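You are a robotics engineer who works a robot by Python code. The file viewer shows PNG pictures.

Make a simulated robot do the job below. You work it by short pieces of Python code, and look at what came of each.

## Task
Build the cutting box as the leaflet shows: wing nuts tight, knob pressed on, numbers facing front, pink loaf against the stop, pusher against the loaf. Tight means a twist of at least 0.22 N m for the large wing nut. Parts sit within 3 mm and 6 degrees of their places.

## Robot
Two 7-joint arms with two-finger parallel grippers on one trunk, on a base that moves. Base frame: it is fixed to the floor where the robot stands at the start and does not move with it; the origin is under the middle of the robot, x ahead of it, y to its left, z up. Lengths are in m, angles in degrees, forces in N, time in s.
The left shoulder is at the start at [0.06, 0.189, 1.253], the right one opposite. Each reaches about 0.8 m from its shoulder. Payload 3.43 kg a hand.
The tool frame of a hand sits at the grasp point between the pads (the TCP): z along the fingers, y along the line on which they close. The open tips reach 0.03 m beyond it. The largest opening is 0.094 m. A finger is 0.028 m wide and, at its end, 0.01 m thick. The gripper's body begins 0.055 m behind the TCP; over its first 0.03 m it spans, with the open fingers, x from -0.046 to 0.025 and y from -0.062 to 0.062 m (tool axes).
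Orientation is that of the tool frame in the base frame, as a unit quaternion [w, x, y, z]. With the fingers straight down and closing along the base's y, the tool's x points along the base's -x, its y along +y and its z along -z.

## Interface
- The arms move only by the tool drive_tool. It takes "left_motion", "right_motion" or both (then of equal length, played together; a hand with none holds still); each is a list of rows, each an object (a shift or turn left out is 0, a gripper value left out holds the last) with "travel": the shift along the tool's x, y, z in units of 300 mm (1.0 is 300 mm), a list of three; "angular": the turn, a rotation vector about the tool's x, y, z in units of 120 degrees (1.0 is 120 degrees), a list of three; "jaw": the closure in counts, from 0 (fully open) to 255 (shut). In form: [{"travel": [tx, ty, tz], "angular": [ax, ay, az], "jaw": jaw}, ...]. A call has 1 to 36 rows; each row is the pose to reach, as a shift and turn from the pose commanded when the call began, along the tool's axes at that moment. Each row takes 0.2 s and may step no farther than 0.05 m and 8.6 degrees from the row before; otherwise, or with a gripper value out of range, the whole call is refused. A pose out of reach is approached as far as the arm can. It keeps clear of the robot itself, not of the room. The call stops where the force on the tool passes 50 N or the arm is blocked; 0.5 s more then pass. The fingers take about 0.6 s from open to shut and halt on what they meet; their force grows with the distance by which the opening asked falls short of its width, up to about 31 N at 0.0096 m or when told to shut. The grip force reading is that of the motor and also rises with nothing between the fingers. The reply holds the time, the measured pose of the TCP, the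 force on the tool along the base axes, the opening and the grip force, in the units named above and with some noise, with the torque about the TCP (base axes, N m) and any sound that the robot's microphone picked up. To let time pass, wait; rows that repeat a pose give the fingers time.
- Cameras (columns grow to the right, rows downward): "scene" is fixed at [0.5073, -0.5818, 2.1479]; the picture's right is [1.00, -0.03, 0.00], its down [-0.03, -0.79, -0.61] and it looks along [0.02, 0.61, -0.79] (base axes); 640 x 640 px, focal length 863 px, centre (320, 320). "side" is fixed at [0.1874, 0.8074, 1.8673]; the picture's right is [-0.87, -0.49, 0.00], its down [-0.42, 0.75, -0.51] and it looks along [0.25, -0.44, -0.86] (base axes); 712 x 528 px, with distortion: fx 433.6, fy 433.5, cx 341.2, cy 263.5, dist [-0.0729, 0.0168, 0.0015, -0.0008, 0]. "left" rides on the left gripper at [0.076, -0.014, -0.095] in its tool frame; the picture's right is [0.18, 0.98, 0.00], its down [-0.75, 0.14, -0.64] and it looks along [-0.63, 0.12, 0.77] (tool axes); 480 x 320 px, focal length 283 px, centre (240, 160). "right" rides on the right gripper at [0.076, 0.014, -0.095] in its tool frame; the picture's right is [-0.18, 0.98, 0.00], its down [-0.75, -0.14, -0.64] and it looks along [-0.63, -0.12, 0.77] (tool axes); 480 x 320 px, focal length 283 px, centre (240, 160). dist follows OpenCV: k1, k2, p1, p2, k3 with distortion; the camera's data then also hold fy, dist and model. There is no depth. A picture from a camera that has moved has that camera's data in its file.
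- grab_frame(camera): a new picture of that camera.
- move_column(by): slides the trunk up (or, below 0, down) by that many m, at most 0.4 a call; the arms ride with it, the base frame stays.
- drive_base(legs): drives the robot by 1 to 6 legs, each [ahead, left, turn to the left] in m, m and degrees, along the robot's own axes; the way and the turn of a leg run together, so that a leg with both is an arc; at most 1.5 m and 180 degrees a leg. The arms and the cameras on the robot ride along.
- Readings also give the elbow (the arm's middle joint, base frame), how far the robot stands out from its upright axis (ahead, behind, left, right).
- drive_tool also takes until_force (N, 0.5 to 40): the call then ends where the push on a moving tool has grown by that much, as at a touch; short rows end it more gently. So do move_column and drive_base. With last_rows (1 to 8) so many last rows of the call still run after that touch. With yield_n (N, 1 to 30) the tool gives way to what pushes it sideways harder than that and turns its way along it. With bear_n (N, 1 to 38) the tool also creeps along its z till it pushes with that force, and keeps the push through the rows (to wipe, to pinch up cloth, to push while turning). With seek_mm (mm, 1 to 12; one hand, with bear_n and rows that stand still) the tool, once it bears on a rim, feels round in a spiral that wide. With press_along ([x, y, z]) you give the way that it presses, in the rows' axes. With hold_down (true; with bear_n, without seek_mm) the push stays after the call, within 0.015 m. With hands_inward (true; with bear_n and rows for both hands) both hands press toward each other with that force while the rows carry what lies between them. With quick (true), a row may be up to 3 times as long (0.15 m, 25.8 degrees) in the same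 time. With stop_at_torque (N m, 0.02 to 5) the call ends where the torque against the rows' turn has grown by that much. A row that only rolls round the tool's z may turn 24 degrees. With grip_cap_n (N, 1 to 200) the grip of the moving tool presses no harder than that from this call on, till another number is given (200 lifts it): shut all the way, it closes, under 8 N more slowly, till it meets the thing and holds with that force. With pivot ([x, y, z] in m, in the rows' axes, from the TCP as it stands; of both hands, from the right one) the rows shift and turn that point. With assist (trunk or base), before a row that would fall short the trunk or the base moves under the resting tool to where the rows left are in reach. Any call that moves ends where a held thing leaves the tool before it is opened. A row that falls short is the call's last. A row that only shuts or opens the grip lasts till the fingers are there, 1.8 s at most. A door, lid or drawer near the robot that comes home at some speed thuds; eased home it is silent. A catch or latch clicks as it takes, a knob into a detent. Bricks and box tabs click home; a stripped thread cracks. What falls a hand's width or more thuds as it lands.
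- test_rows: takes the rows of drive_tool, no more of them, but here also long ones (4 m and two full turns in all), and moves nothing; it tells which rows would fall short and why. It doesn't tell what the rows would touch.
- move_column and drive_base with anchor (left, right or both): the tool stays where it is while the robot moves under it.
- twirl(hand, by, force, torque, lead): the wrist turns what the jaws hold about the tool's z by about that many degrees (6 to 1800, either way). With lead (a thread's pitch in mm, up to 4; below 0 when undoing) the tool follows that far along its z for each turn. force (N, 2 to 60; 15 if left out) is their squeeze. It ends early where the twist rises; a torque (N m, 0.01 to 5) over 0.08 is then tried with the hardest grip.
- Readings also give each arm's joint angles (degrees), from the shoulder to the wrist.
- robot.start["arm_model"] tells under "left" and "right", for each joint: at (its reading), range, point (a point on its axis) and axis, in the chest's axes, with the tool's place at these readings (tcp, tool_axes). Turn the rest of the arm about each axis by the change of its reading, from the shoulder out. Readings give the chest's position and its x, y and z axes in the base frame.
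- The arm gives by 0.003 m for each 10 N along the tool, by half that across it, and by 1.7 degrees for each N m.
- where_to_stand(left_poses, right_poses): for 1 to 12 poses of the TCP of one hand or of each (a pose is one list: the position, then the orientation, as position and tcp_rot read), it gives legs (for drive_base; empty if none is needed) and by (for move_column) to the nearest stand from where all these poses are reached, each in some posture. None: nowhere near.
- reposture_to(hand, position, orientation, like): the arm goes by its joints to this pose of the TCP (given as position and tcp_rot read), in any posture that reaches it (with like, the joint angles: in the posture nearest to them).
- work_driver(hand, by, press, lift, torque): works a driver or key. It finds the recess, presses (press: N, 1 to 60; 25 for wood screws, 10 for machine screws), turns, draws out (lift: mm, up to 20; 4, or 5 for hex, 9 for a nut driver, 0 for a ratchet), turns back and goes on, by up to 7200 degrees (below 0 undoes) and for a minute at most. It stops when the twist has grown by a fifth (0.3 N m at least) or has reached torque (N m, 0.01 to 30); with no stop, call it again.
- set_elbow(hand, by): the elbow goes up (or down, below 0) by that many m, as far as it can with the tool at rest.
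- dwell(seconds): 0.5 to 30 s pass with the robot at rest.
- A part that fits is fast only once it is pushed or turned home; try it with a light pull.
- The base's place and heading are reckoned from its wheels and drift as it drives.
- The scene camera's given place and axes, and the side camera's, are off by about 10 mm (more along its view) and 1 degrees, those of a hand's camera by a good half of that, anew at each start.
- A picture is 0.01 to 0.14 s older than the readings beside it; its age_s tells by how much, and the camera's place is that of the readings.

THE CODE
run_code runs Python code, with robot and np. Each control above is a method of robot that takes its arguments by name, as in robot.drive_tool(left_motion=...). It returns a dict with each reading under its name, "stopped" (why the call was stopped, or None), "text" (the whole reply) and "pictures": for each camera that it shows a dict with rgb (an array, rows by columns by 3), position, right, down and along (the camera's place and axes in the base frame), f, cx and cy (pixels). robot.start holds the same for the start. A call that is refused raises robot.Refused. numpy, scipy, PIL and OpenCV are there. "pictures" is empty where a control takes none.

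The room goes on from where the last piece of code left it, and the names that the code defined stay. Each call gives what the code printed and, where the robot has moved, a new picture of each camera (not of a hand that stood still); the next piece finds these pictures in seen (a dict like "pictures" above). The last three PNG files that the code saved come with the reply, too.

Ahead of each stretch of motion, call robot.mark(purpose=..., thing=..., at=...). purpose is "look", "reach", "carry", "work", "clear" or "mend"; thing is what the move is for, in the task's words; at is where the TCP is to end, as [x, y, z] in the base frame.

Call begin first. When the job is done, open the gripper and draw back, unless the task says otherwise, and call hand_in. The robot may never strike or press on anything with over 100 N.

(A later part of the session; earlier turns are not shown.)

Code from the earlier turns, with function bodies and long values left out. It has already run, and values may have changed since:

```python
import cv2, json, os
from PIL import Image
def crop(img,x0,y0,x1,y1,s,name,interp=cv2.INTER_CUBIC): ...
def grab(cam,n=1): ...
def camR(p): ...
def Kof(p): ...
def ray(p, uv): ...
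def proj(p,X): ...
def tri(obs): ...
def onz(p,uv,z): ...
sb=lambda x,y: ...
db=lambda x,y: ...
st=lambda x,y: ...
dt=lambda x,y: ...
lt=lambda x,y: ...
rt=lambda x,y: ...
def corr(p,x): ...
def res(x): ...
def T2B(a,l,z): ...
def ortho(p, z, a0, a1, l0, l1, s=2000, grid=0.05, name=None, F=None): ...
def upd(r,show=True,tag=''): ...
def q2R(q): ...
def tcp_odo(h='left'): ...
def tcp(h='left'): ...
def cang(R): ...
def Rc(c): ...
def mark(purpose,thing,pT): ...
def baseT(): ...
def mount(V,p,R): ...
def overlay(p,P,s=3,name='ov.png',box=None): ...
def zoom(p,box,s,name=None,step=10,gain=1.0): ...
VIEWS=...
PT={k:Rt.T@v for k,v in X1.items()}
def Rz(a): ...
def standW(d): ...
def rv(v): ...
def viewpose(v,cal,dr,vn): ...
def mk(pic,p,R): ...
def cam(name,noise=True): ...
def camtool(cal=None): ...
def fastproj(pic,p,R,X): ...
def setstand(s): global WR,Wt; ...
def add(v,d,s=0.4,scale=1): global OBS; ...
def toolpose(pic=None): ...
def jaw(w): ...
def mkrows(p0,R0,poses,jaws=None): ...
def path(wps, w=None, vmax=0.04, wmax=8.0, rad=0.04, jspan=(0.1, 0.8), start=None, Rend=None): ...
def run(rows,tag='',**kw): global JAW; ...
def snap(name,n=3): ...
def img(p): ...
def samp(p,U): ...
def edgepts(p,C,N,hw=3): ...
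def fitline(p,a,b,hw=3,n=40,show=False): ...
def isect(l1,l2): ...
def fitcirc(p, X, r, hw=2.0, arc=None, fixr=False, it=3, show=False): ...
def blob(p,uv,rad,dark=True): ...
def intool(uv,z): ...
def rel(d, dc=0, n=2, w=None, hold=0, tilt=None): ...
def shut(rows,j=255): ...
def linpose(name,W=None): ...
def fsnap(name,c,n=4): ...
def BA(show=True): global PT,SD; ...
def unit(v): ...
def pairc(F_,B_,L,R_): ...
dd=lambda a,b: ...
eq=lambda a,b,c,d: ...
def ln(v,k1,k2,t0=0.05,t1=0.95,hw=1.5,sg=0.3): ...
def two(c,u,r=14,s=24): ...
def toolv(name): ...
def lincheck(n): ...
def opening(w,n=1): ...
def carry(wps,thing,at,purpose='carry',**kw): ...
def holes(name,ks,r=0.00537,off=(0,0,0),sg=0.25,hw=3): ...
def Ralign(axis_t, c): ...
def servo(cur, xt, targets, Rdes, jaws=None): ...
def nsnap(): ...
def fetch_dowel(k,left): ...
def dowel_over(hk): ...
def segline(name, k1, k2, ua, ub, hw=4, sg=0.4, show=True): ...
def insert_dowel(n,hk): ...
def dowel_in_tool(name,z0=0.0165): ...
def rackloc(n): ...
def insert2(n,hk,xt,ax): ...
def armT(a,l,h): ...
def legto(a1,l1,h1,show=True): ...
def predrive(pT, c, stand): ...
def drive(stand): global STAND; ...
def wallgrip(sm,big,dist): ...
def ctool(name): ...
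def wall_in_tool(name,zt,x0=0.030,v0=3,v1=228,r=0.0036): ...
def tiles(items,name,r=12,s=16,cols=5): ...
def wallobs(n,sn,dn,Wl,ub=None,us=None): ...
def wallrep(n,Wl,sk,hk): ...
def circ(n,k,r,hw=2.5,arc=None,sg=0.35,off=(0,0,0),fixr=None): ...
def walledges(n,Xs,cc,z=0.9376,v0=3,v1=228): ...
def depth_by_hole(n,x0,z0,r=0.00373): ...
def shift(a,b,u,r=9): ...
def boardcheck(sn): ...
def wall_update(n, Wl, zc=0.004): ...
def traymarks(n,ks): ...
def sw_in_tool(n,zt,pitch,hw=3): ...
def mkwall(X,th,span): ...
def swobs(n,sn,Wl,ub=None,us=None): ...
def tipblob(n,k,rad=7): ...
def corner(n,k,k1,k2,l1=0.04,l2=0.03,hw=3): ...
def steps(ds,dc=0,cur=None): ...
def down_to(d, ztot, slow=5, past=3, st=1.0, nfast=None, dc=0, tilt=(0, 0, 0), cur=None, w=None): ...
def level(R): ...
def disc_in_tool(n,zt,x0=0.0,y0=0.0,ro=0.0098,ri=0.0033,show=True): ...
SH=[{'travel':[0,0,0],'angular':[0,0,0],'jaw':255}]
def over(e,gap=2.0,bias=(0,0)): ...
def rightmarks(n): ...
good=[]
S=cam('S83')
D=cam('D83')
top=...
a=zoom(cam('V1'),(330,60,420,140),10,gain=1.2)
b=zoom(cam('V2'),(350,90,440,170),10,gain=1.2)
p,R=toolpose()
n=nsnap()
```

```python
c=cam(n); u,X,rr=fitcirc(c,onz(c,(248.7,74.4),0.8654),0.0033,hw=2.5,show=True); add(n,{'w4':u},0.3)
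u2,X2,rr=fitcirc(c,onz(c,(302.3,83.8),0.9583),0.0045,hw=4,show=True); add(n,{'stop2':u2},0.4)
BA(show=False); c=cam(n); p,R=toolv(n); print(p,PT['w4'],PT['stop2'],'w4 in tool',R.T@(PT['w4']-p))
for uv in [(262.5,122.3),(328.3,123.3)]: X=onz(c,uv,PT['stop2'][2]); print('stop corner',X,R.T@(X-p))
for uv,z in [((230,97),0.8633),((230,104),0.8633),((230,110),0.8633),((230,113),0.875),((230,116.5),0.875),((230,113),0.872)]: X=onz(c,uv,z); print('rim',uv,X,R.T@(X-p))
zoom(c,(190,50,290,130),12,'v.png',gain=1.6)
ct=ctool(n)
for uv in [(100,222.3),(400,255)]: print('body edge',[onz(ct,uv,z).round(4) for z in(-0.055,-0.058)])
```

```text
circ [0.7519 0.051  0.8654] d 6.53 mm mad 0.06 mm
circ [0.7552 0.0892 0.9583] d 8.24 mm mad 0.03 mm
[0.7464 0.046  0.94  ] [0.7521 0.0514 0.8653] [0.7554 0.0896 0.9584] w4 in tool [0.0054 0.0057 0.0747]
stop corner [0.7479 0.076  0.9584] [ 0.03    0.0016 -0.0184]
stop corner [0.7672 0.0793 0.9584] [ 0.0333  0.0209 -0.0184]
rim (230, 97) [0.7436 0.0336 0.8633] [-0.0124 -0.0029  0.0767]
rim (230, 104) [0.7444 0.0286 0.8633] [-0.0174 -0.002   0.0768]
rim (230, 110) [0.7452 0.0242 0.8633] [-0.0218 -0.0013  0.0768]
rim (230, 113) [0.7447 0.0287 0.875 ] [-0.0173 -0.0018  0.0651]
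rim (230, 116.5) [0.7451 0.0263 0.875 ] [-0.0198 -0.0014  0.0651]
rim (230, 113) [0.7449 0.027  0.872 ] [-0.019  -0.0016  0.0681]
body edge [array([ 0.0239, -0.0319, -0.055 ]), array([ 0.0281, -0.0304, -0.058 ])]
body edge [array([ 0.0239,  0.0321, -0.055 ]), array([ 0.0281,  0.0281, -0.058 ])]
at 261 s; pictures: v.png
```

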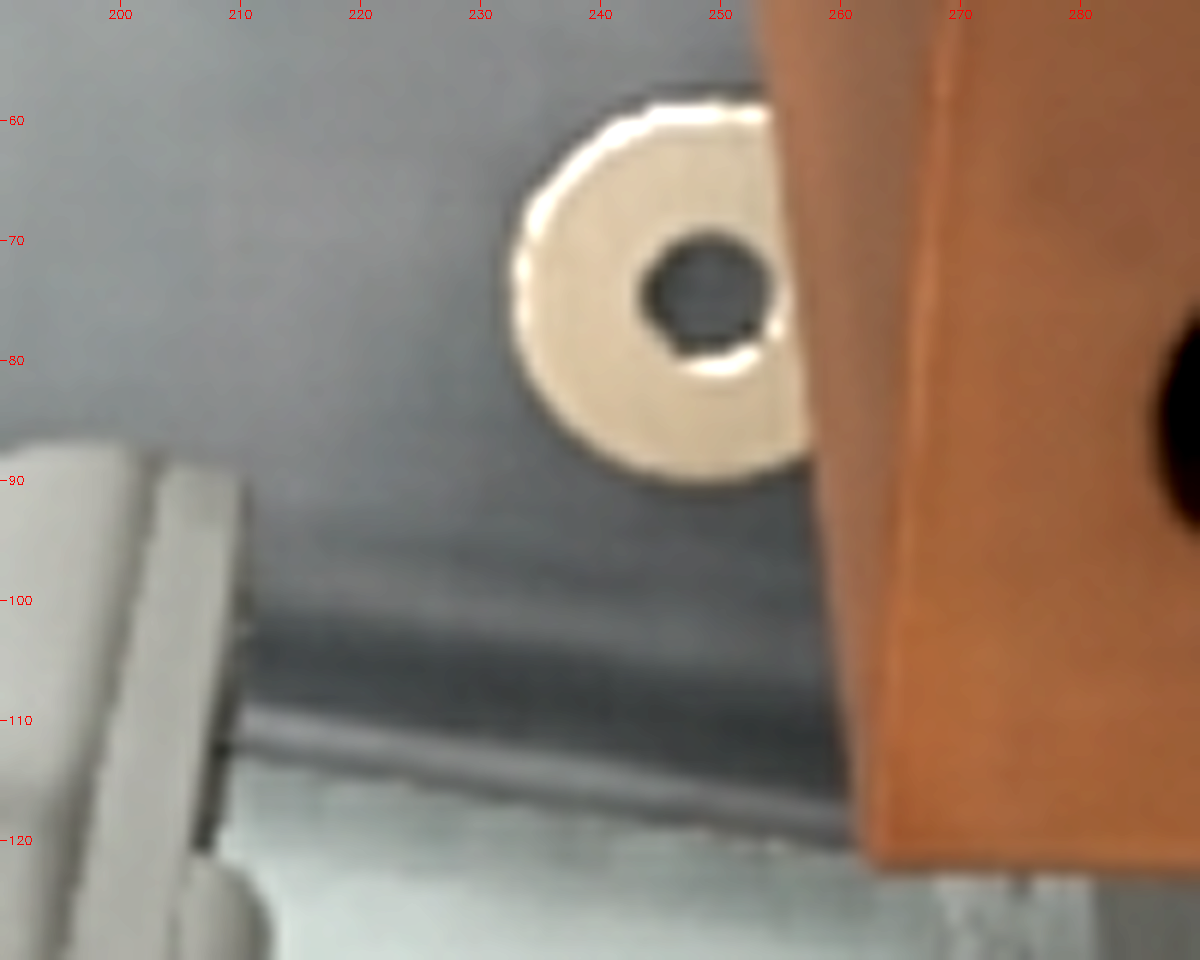

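```python
mark('reach','washer',np.array([0.752,0.0475,0.894]))
r=run(down_to((5.7,1.5),33,slow=0,past=0,tilt=level(R)),'down',until_force=3)
n=nsnap(); print(n); c=cam(n); p,R=toolv(n)
Image.fromarray(cv2.resize(cam(n)['rgb'],None,fx=3,fy=3,interpolation=cv2.INTER_CUBIC)).save('v.png')
print(proj(c,[[0.7479,0.076,0.9584],[0.7672,0.0793,0.9584]]),proj(c,PT['w4']))
```

```text
down | t 262.3 stop: None | T [0.7527 0.0486 0.9087] c 90.16 tilt [0.1  0.06] F [ 0.6 -0.1 -0.4] M [-0.02  0.02  0.03] w 0.0287 g 0.0 j7 -108.2
    cam-derived [0.7495 0.0484 0.9084] c 90.15 tilt [0.02 0.2 ] rows 7
V85
[[255.8797 207.8463]
 [346.8665 208.814 ]] [[243.9349 102.8478]]
at 262 s; pictures: scene, left, side, v.png
```

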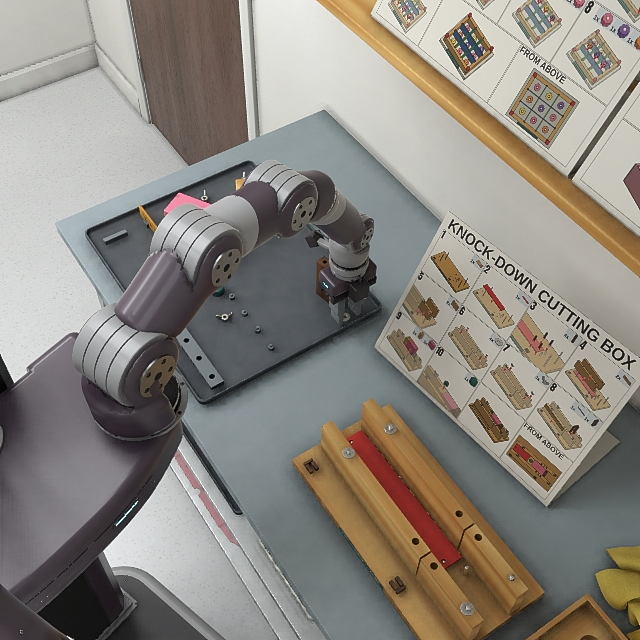

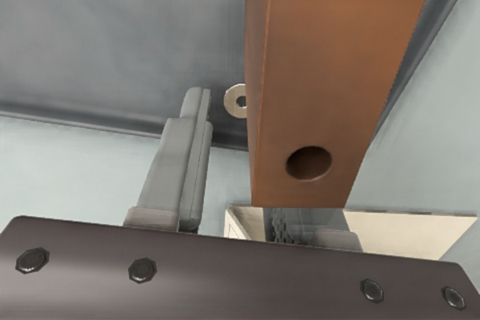

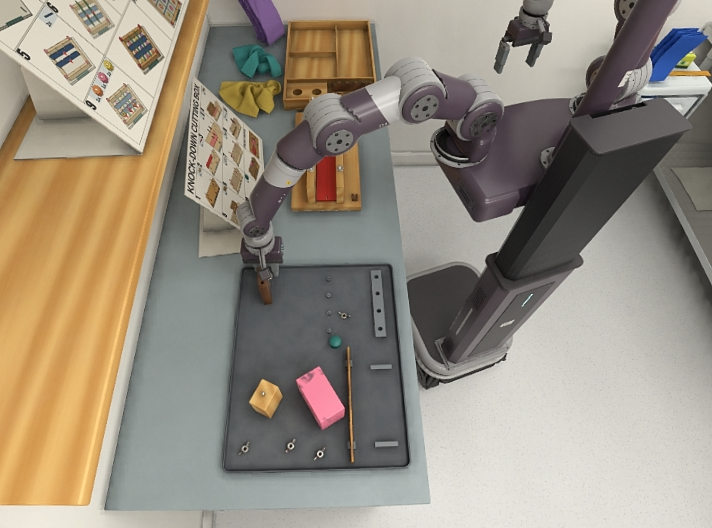

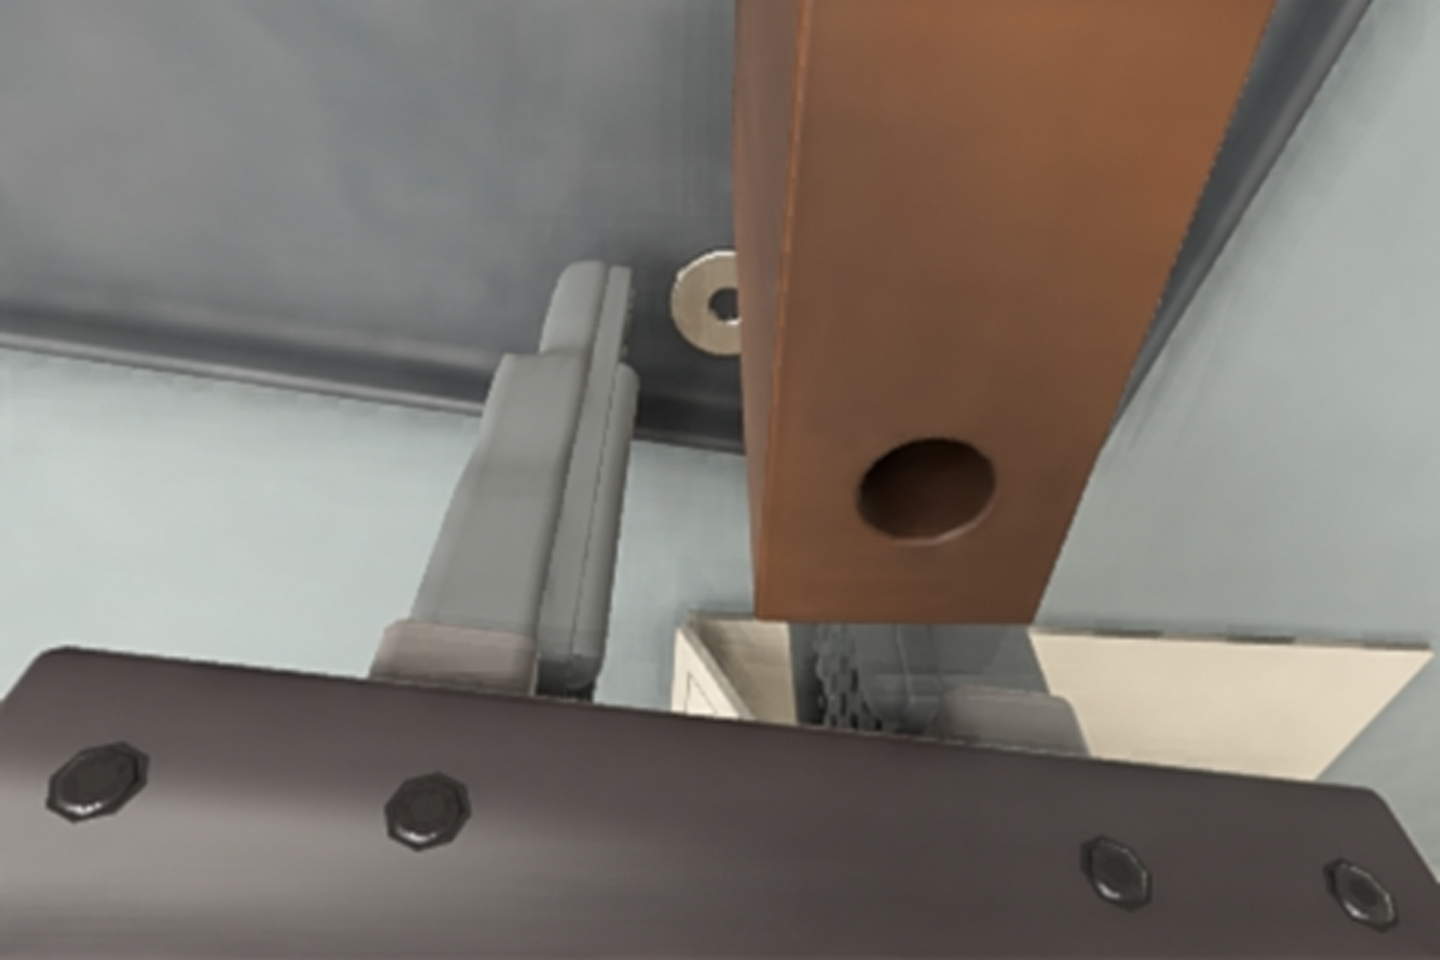

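```python
PT['stA']=np.array([0.7479,0.076,0.9584]); PT['stB']=np.array([0.7672,0.0793,0.9584])
add('V84',{'stA':(262.3,122.5),'stB':(328.3,123.3)},0.4); add(n,{'stA':(252.2,206.7),'stB':(344.2,207.8)},0.5)
u2,X2,rr=fitcirc(c,onz(c,(309,163),0.9584),0.0041,hw=5,show=True); add(n,{'stop2':u2},0.4)
u,X,rr=fitcirc(c,onz(c,(242,101),0.8653),0.0098,hw=3,arc=(100,260),fixr=True,show=True); add(n,{'w4':u},0.4)
BA(show=False); p,R=toolv(n); print(p,np.degrees(R[:2,2]))
for k in ['stA','stB','w4']: print(k,PT[k],R.T@(PT[k]-p))
```

```text
circ [0.7547 0.0899 0.9584] d 8.28 mm mad 0.05 mm
circ [0.7511 0.052  0.8653] d 19.60 mm mad 0.06 mm
[0.7503 0.048  0.9083] [0.0481 0.1632]
stA [0.7479 0.0758 0.9583] [ 0.028  -0.0023 -0.0499]
stB [0.7671 0.0794 0.9585] [ 0.0315  0.0169 -0.0501]
w4 [0.752  0.0515 0.8653] [0.0034 0.0017 0.043 ]
at 262 s; pictures: none, as the robot has not moved
```

```python
r=run(down_to((1.3,-0.4),14.5,slow=4,past=3,nfast=3),'down',until_force=3)
n=nsnap(); p,R=toolpose()
Image.fromarray(cv2.resize(cam(n)['rgb'],None,fx=3,fy=3,interpolation=cv2.INTER_CUBIC)).save('v0.png')
if r['stopped'] and abs(p[2]-0.8938)<0.0015:
    r=run(SH,'grip washer',grip_cap_n=12); n=nsnap(); print(n)
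Image.fromarray(cv2.resize(cam(n)['rgb'],None,fx=3,fy=3,interpolation=cv2.INTER_CUBIC)).save('v.png')
```

```text
down | t 264.4 stop: stopped in row 8 (left hand): the force on the tool changed by as much as was asked; the commanded pose now lies on the row's line, as far along as the tool got | T [0.7534 0.0477 0.8953] c 90.15 tilt [0.1  0.06] F [0.8 0.8 0.8] M [-0.03 -0.02  0.02] w 0.0287 g 0.1 j7 -108.2
    ["stopped in row 8 (left hand): the force on the tool changed by as much as was asked; the commanded pose now lies on the row's line, as far along as the tool got"]
    cam-derived [0.7508 0.047  0.894 ] c 90.17 tilt [0.06 0.19] rows 10
grip washer | t 265.4 stop: None | T [0.7538 0.0479 0.8954] c 90.00 tilt [-0.2  -0.12] F [-0.9  0.  -0.3] M [0.03 0.02 0.02] w 0.0174 g 12.5 j7 -108.2
    cam-derived [0.7519 0.0474 0.8928] c 90.08 tilt [-0.12  0.  ] rows 1
V87
at 265 s; pictures: scene, left, side, v0.png, v.png
```

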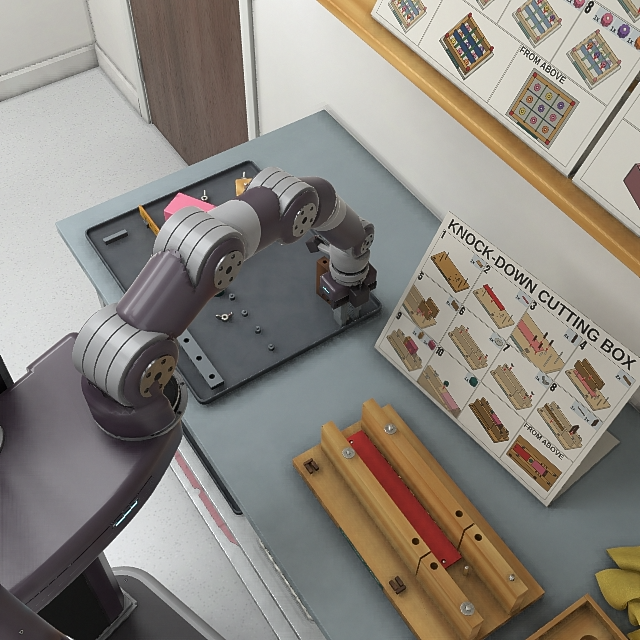

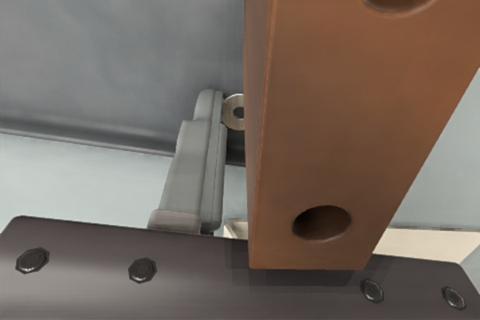

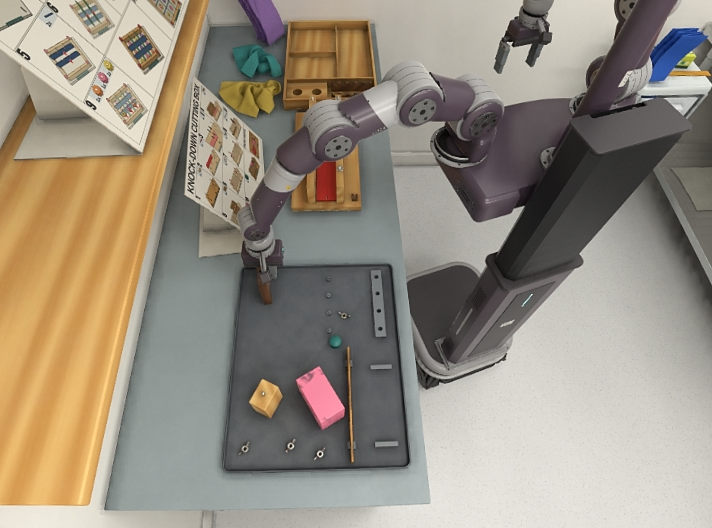

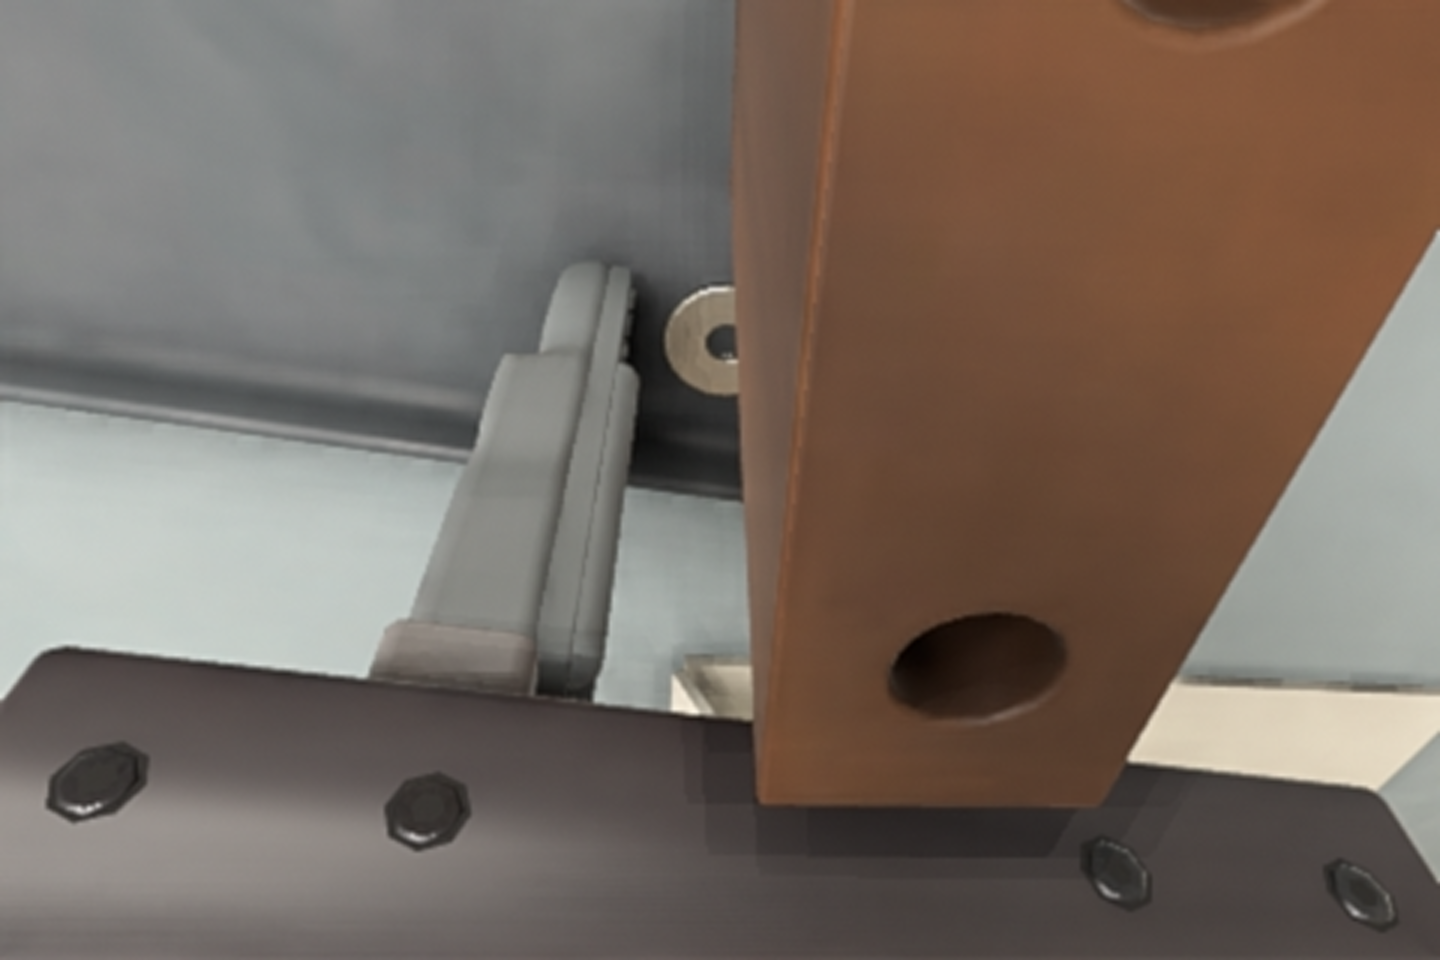

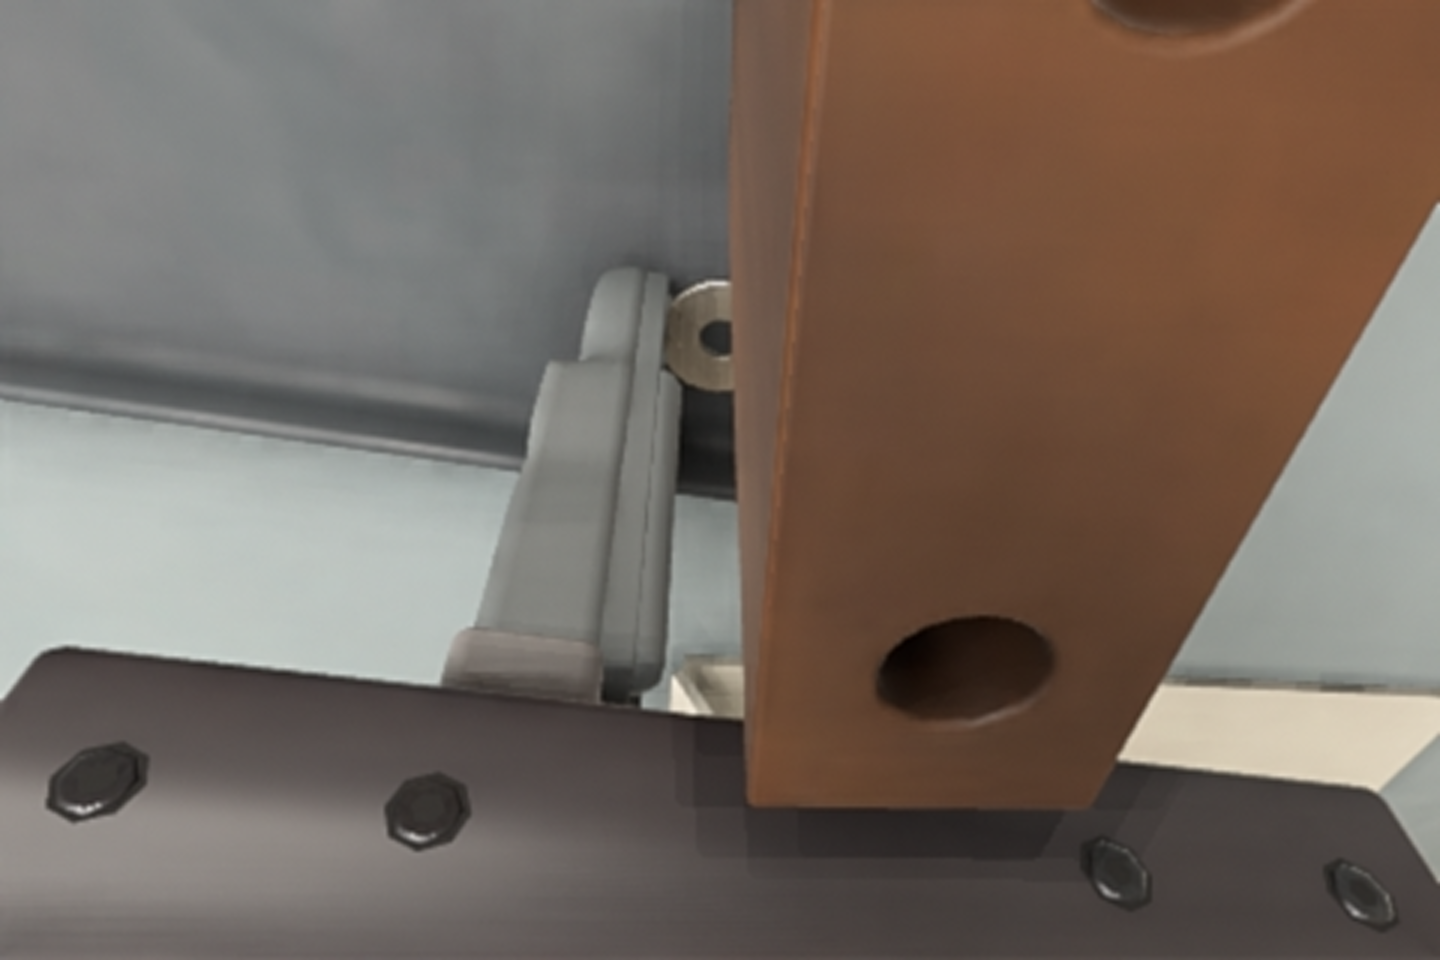

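```python
s=PT['sBRt']; p,R=toolpose()
wps=[(p[0]-0.002,p[1]-0.002,1.0,None),(p[0]-0.03,p[1]-0.02,1.035,100),(s[0],s[1]+0.06,1.03,270),(s[0],s[1]+0.0146,1.012,270)]
rows=path(wps,rad=0.03,wmax=8.4); print(len(rows))
r=carry(wps,'washer',np.array([s[0],s[1]+0.0046,0.988]),rad=0.03,wmax=8.4)
n=nsnap(); print(n); Xw=disc_in_tool(n,0.028,x0=0.0046)
Image.fromarray(cv2.resize(cam(n)['rgb'],None,fx=3,fy=3,interpolation=cv2.INTER_CUBIC)).save('v.png')
tiles([(n,proj(cam(n),PT[k])[0]) for k in ['sBRt','sFRt','spB','spF']],'t.png',cols=4,r=12,s=16)
```

```text
28
carry washer | t 271.6 stop: None | T [ 0.6404 -0.5165  1.0121] c 269.90 tilt [0.18 0.37] F [ 0.1 -0.7 -0.5] M [-0.   -0.01 -0.01] w 0.0173 g 11.6 j7 140.2
    cam-derived [ 0.6405 -0.5173  1.0113] c 269.90 tilt [0.2  0.24] rows 28
V88
circ [0.005  0.0001 0.028 ] d 19.15 mm mad 0.09 mm
circ [0.0051 0.0001 0.028 ] d 6.92 mm mad 0.05 mm
at 272 s; pictures: scene, left, side, v.png, t.png
```

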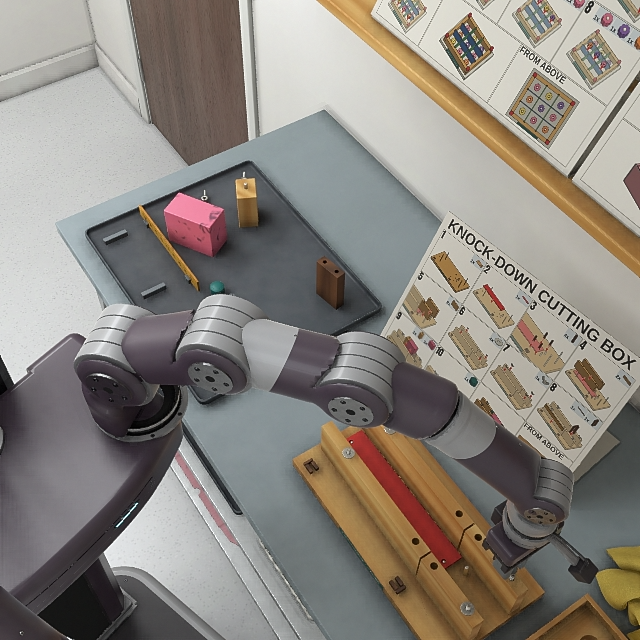

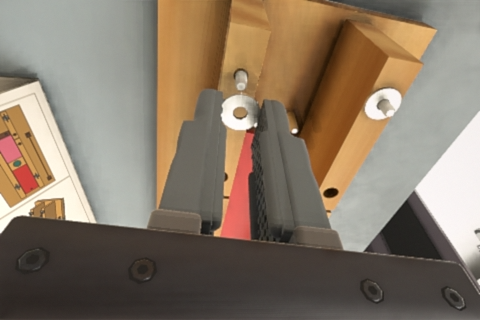

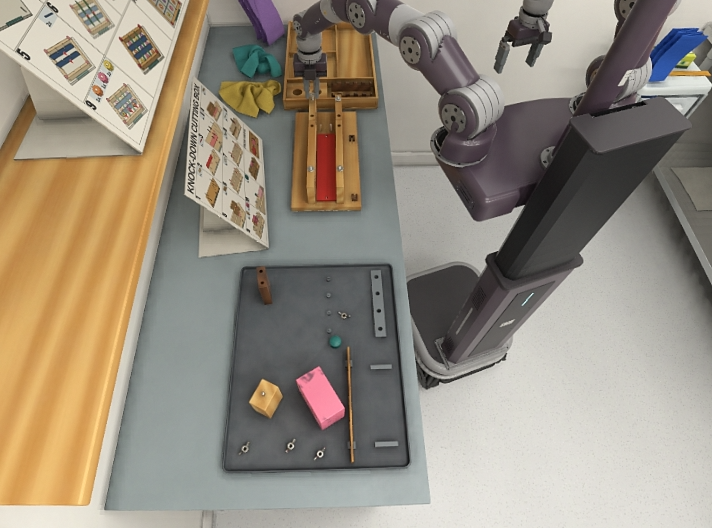

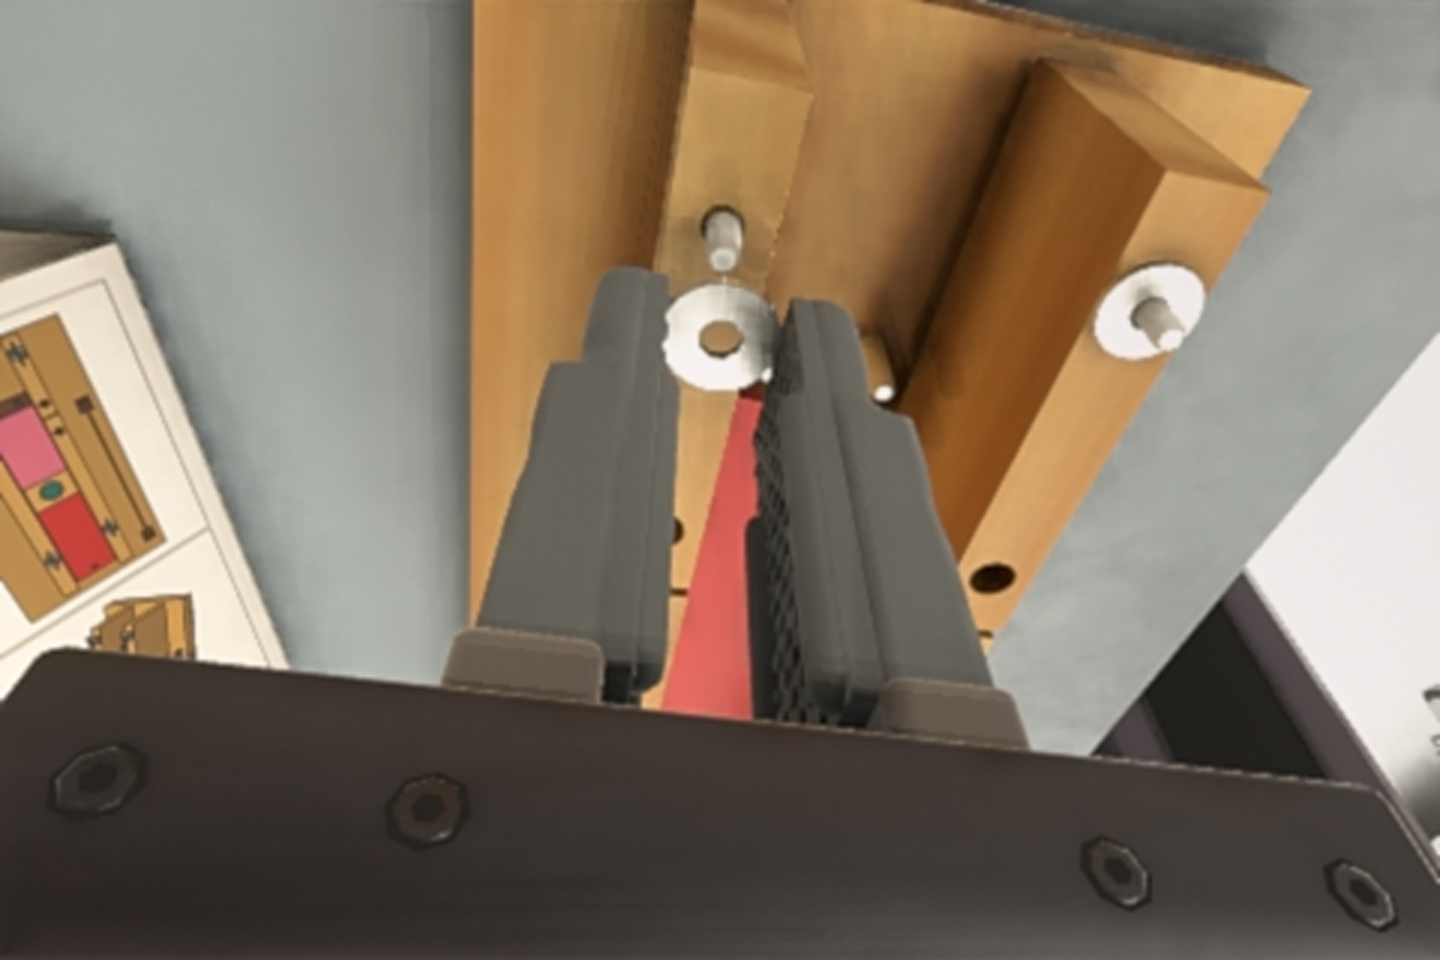

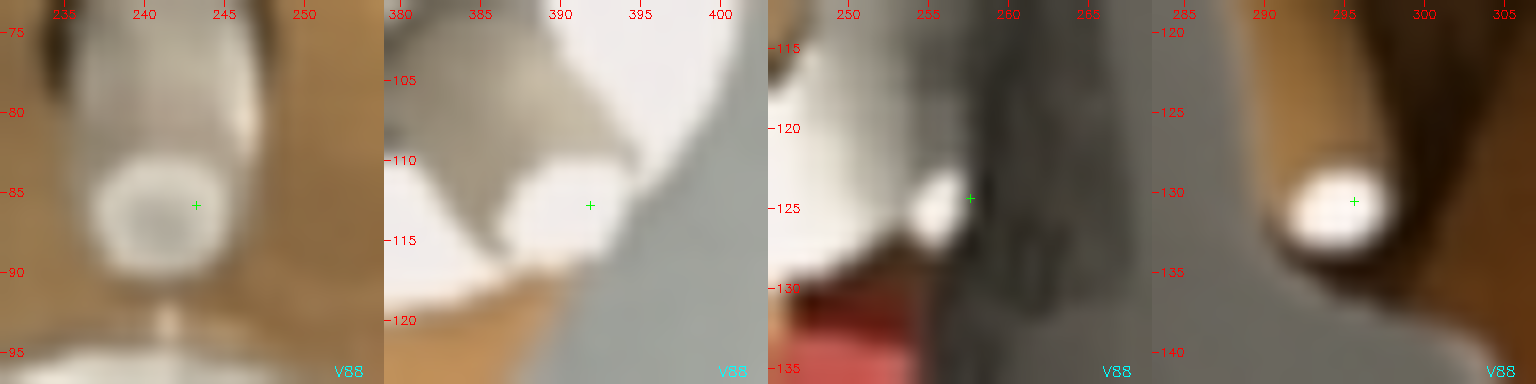

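```python
add(n,{'sBRt':(241.1,86.5),'spF':(294.6,131.0)},0.3); add(n,{'sFRt':(390.3,113.2)},0.4); BA(show=False)
PT['WFR']=np.array([0.5595,-0.5296,0.9595]); PT['XF']=np.array([0.560,-0.4545,0.9573])
for v in ['V83',n]: circ(v,'WFR',0.0098,hw=5,sg=0.25)
add('V83',{'spB':blob(cam('V83'),proj(cam('V83'),PT['spB'])[0],6,dark=False)},0.6); circ('V83','XB',0.0054,hw=4); circ('V83','XF',0.0054,hw=4); circ(n,'XF',0.0054,hw=4)
segline(n,'c_BL','c_BR',('v',5),('v',200)); segline('V83','c_FL','c_FR',('v',50),('v',120)); segline('V83','c_BL','c_BR',('v',5),('v',200))
BA(show=False)
p,R=toolv(n); xw=np.array([0.0051,0.0001,0.030]); e=(p+R@xw-PT['sBRt'])*1e3; print(p,np.degrees(R[:2,2]),'washer - stud',e,proj(cam(n),PT['sBRt']),PT['XF'],PT['WFR'])
assert abs(e[0])<4 and 6<e[1]<12 and 8<e[2]<14
mark('carry','washer',PT['sBRt']+[0,0.005,0.018])
r=run(over(e,2.5,(0,-0.3)),'over stud',until_force=3)
n=nsnap(); print(n)
zoom(cam(n),(200,75,280,145),12,'v.png')
add(n,{'spF':blob(cam(n),proj(cam(n),PT['spF'])[0],5,dark=False)},0.5); circ(n,'WFR',0.0098,hw=5,sg=0.25); circ(n,'XF',0.0054,hw=4); segline(n,'c_BL','c_BR',('v',25),('v',200)); BA(show=False)
p,R=toolv(n); e=(p+R@xw-PT['sBRt'])*1e3; print(e,proj(cam(n),PT['sBRt']))
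```

```text
circ [ 0.5591 -0.5291  0.9595] d 19.45 mm mad 0.05 mm
circ [ 0.5595 -0.5293  0.9595] d 19.46 mm mad 0.05 mm
circ [ 0.6405 -0.4549  0.9572] d 10.84 mm mad 0.07 mm
circ [ 0.5585 -0.454   0.9573] d 10.74 mm mad 0.06 mm
circ [ 0.5588 -0.4543  0.9573] d 10.63 mm mad 0.07 mm
line mad 0.11 g 27.6
line mad 0.08 g 25.2
line mad 0.29 g 19.2
[ 0.6396 -0.5176  1.011 ] [0.1985 0.2249] washer - stud [-0.759   6.9983 11.9034] [[241.2824  86.4469]] [ 0.5591 -0.4547  0.9578] [ 0.5595 -0.5293  0.9595]
over stud | t 273.5 stop: None | T [ 0.6413 -0.5214  1.0023] c 269.89 tilt [0.24 0.27] F [0.3 0.1 0.3] M [ 0.03 -0.01  0.04] w 0.0173 g 11.6 j7 140.5
    cam-derived [ 0.6411 -0.5234  1.0022] c 269.78 tilt [0.26 0.22] rows 4
V89
circ [ 0.56   -0.5287  0.9595] d 19.54 mm mad 0.06 mm
circ [ 0.5595 -0.4537  0.9578] d 10.61 mm mad 0.10 mm
line mad 0.03 g 29.0
[-0.0618  0.822   2.5872] [[240.3728 106.8481]]
at 274 s; pictures: scene, left, side, v.png
```

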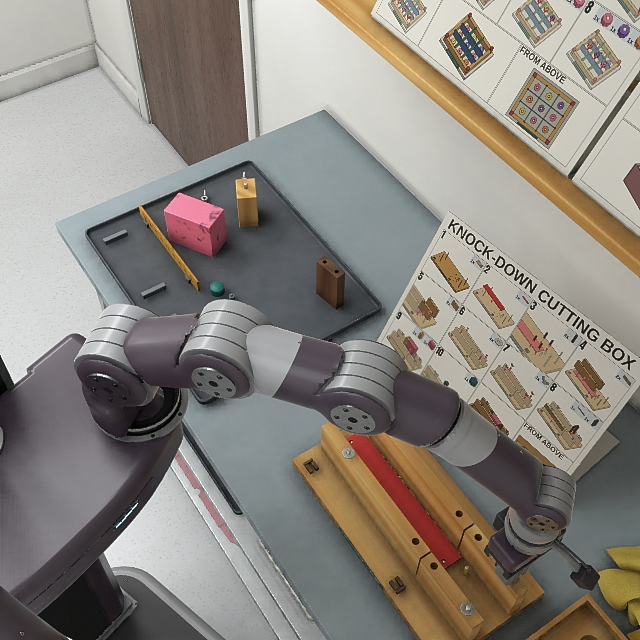

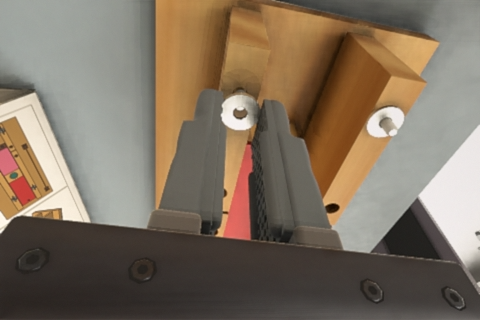

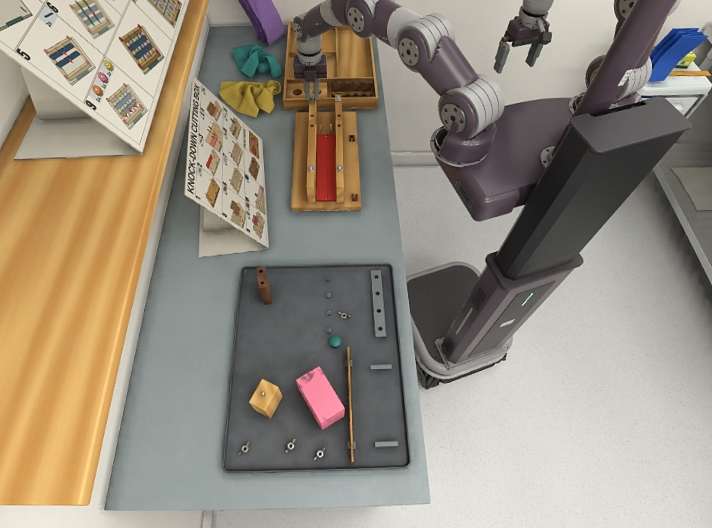

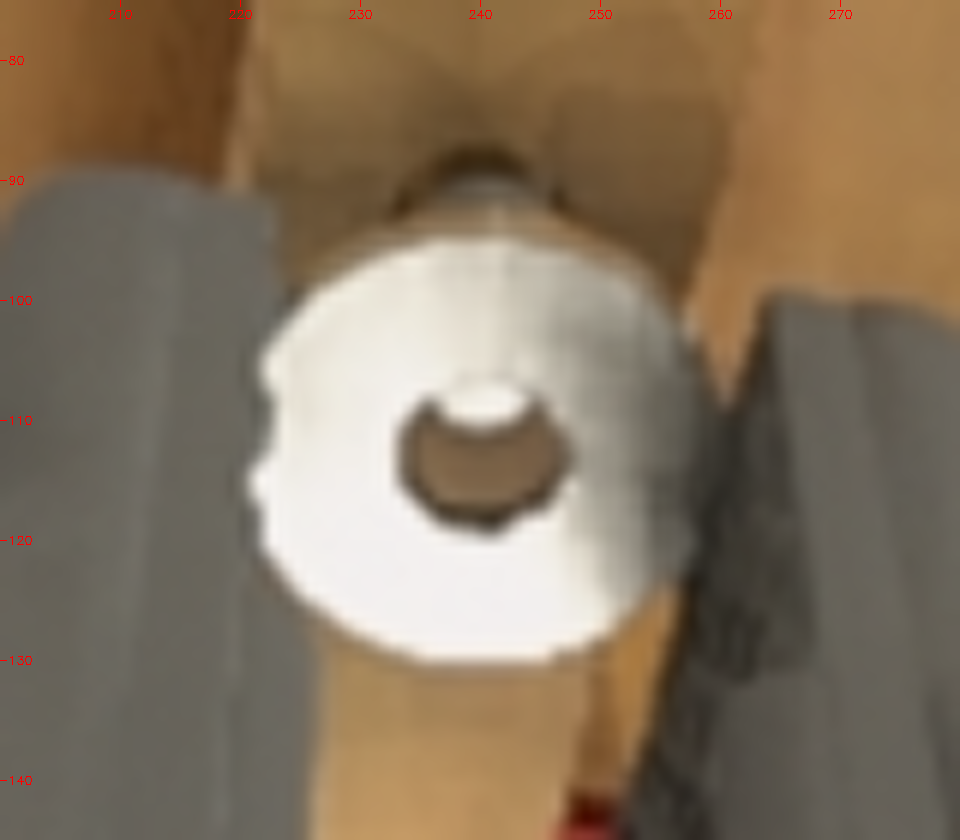

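```python
r=run(steps([(0,-0.95,-z) for z in [1.3,2.7,4.1,5.6,7.5,10,12.3,13.8,15.2,16.6]]),'washer down',until_force=3)
n=nsnap(); print(n); p,R=toolpose(); print('washer bottom',p+R@xw)
zoom(cam(n),(200,75,280,145),12,'v.png')
```

```text
washer down | t 276.2 stop: stopped in row 10 (left hand): the force on the tool changed by as much as was asked; the commanded pose now lies on the row's line, as far along as the tool got | T [ 0.6416 -0.5237  0.9896] c 269.89 tilt [0.24 0.27] F [ 0.2 -0.2  2.1] M [ 0.   -0.01 -0.01] w 0.0174 g 11.6 j7 140.6
    ["stopped in row 10 (left hand): the force on the tool changed by as much as was asked; the commanded pose now lies on the row's line, as far along as the tool got"]
    cam-derived [ 0.6406 -0.5251  0.9887] c 269.89 tilt [0.01 0.21] rows 10
V90
washer bottom [ 0.6405 -0.5301  0.9587]
at 276 s; pictures: scene, left, side, v.png
```

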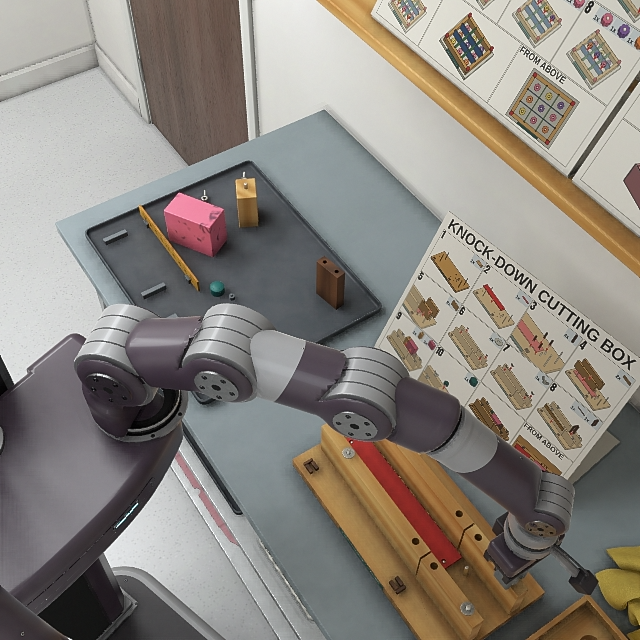

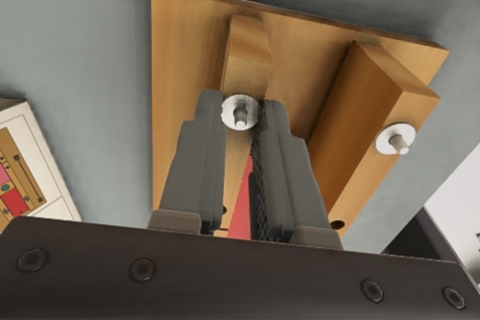

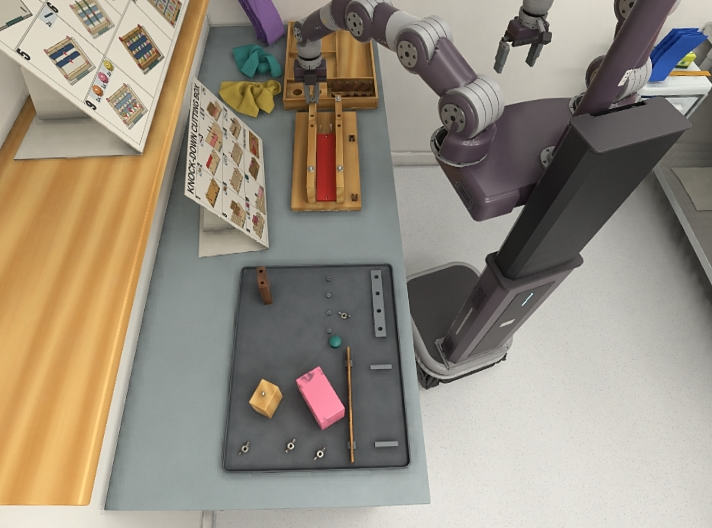

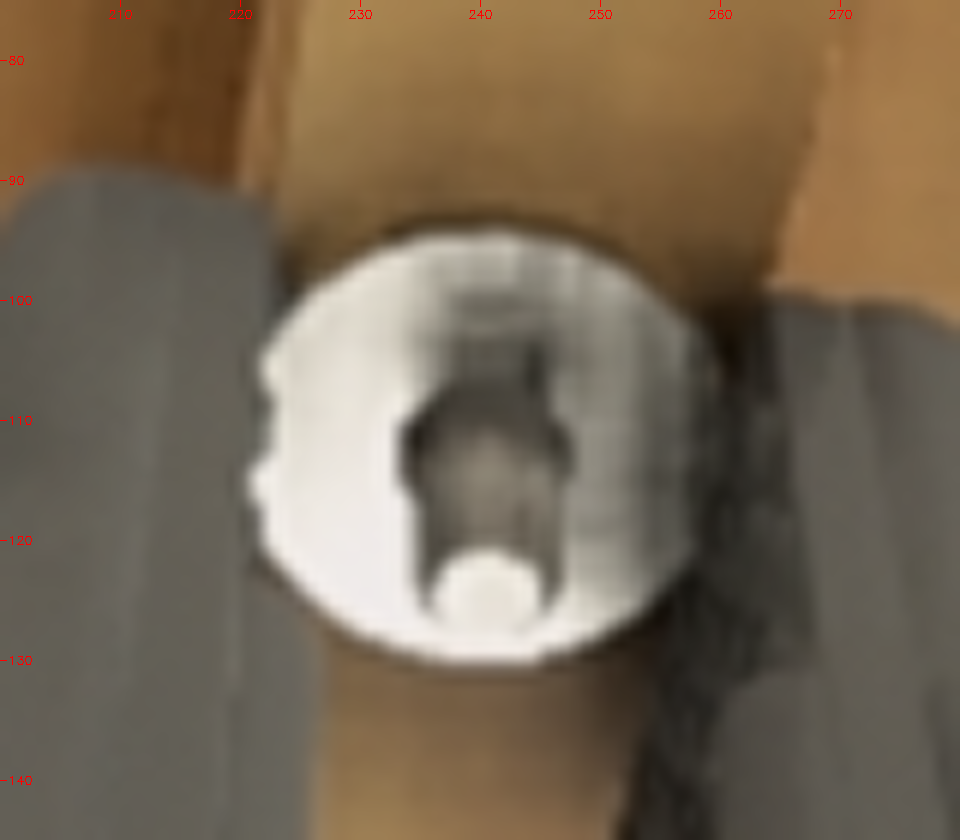

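```python
mark('clear','washer',np.array([p[0],p[1],1.025]))
run(opening(0.028),'open'); n=nsnap(); fsnap('S91','scene'); fsnap('D91','side')
PT['nut4']=onz(cam('D91'),(244.3,448.5),0.872); print(PT['nut4'])
items=[]
for k in ['nut1','nut2','nut3','nut4']:
    L=[]
    for v in VIEWS:
        if VIEWS[v]['cam']!='left': continue
        c=cam(v); d=PT[k]-c['position']
        if d@c['along']<0.02: continue
        u=proj(c,PT[k])[0]
        if 10<u[0]<470 and 10<u[1]<220: L.append((round(np.linalg.norm(d),3),v,u.round(0)))
    L.sort(key=lambda t:t[0]); print(k,PT[k],L[:12])
    if k=='nut1': items=[(v,u) for d,v,u in L[:15]]
tiles(items,'t.png',r=30,s=5,cols=5)
```

```text
open | t 276.8 stop: None | T [ 0.6416 -0.5227  0.9899] c 269.89 tilt [0.08 0.31] F [-0.1 -0.5  0.4] M [-0.02 -0.02  0.01] w 0.0277 g 0.1 j7 140.5
    cam-derived [ 0.6402 -0.5239  0.9868] c 269.91 tilt [0.09 0.26] rows 1
[0.7791 0.4774 0.872 ]
nut1 [0.5576 0.1714 0.8722] [(np.float64(0.17), 'V69', array([252., 203.])), (np.float64(0.17), 'V70', array([253., 204.])), (np.float64(0.181), 'V46', array([85., 97.])), (np.float64(0.183), 'V45', array([84., 96.])), (np.float64(0.193), 'V68', array([252., 161.])), (np.float64(0.211), 'V23', array([165., 199.])), (np.float64(0.212), 'V19', array([229., 209.])), (np.float64(0.224), 'V15', array([293., 219.])), (np.float64(0.228), 'V44', array([116.,  61.])), (np.float64(0.233), 'V22', array([170., 175.])), (np.float64(0.234), 'V18', array([230., 184.])), (np.float64(0.237), 'V14', array([288., 192.]))]
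nut2 [0.6791 0.4748 0.8722] [(np.float64(0.447), 'L0', array([412., 142.]))]
nut3 [0.6168 0.49   0.8722] [(np.float64(0.414), 'L0', array([427.,  99.]))]
nut4 [0.7791 0.4774 0.872 ] [(np.float64(0.518), 'L0', array([412., 190.]))]
at 277 s; pictures: scene, left, side, t.png
```

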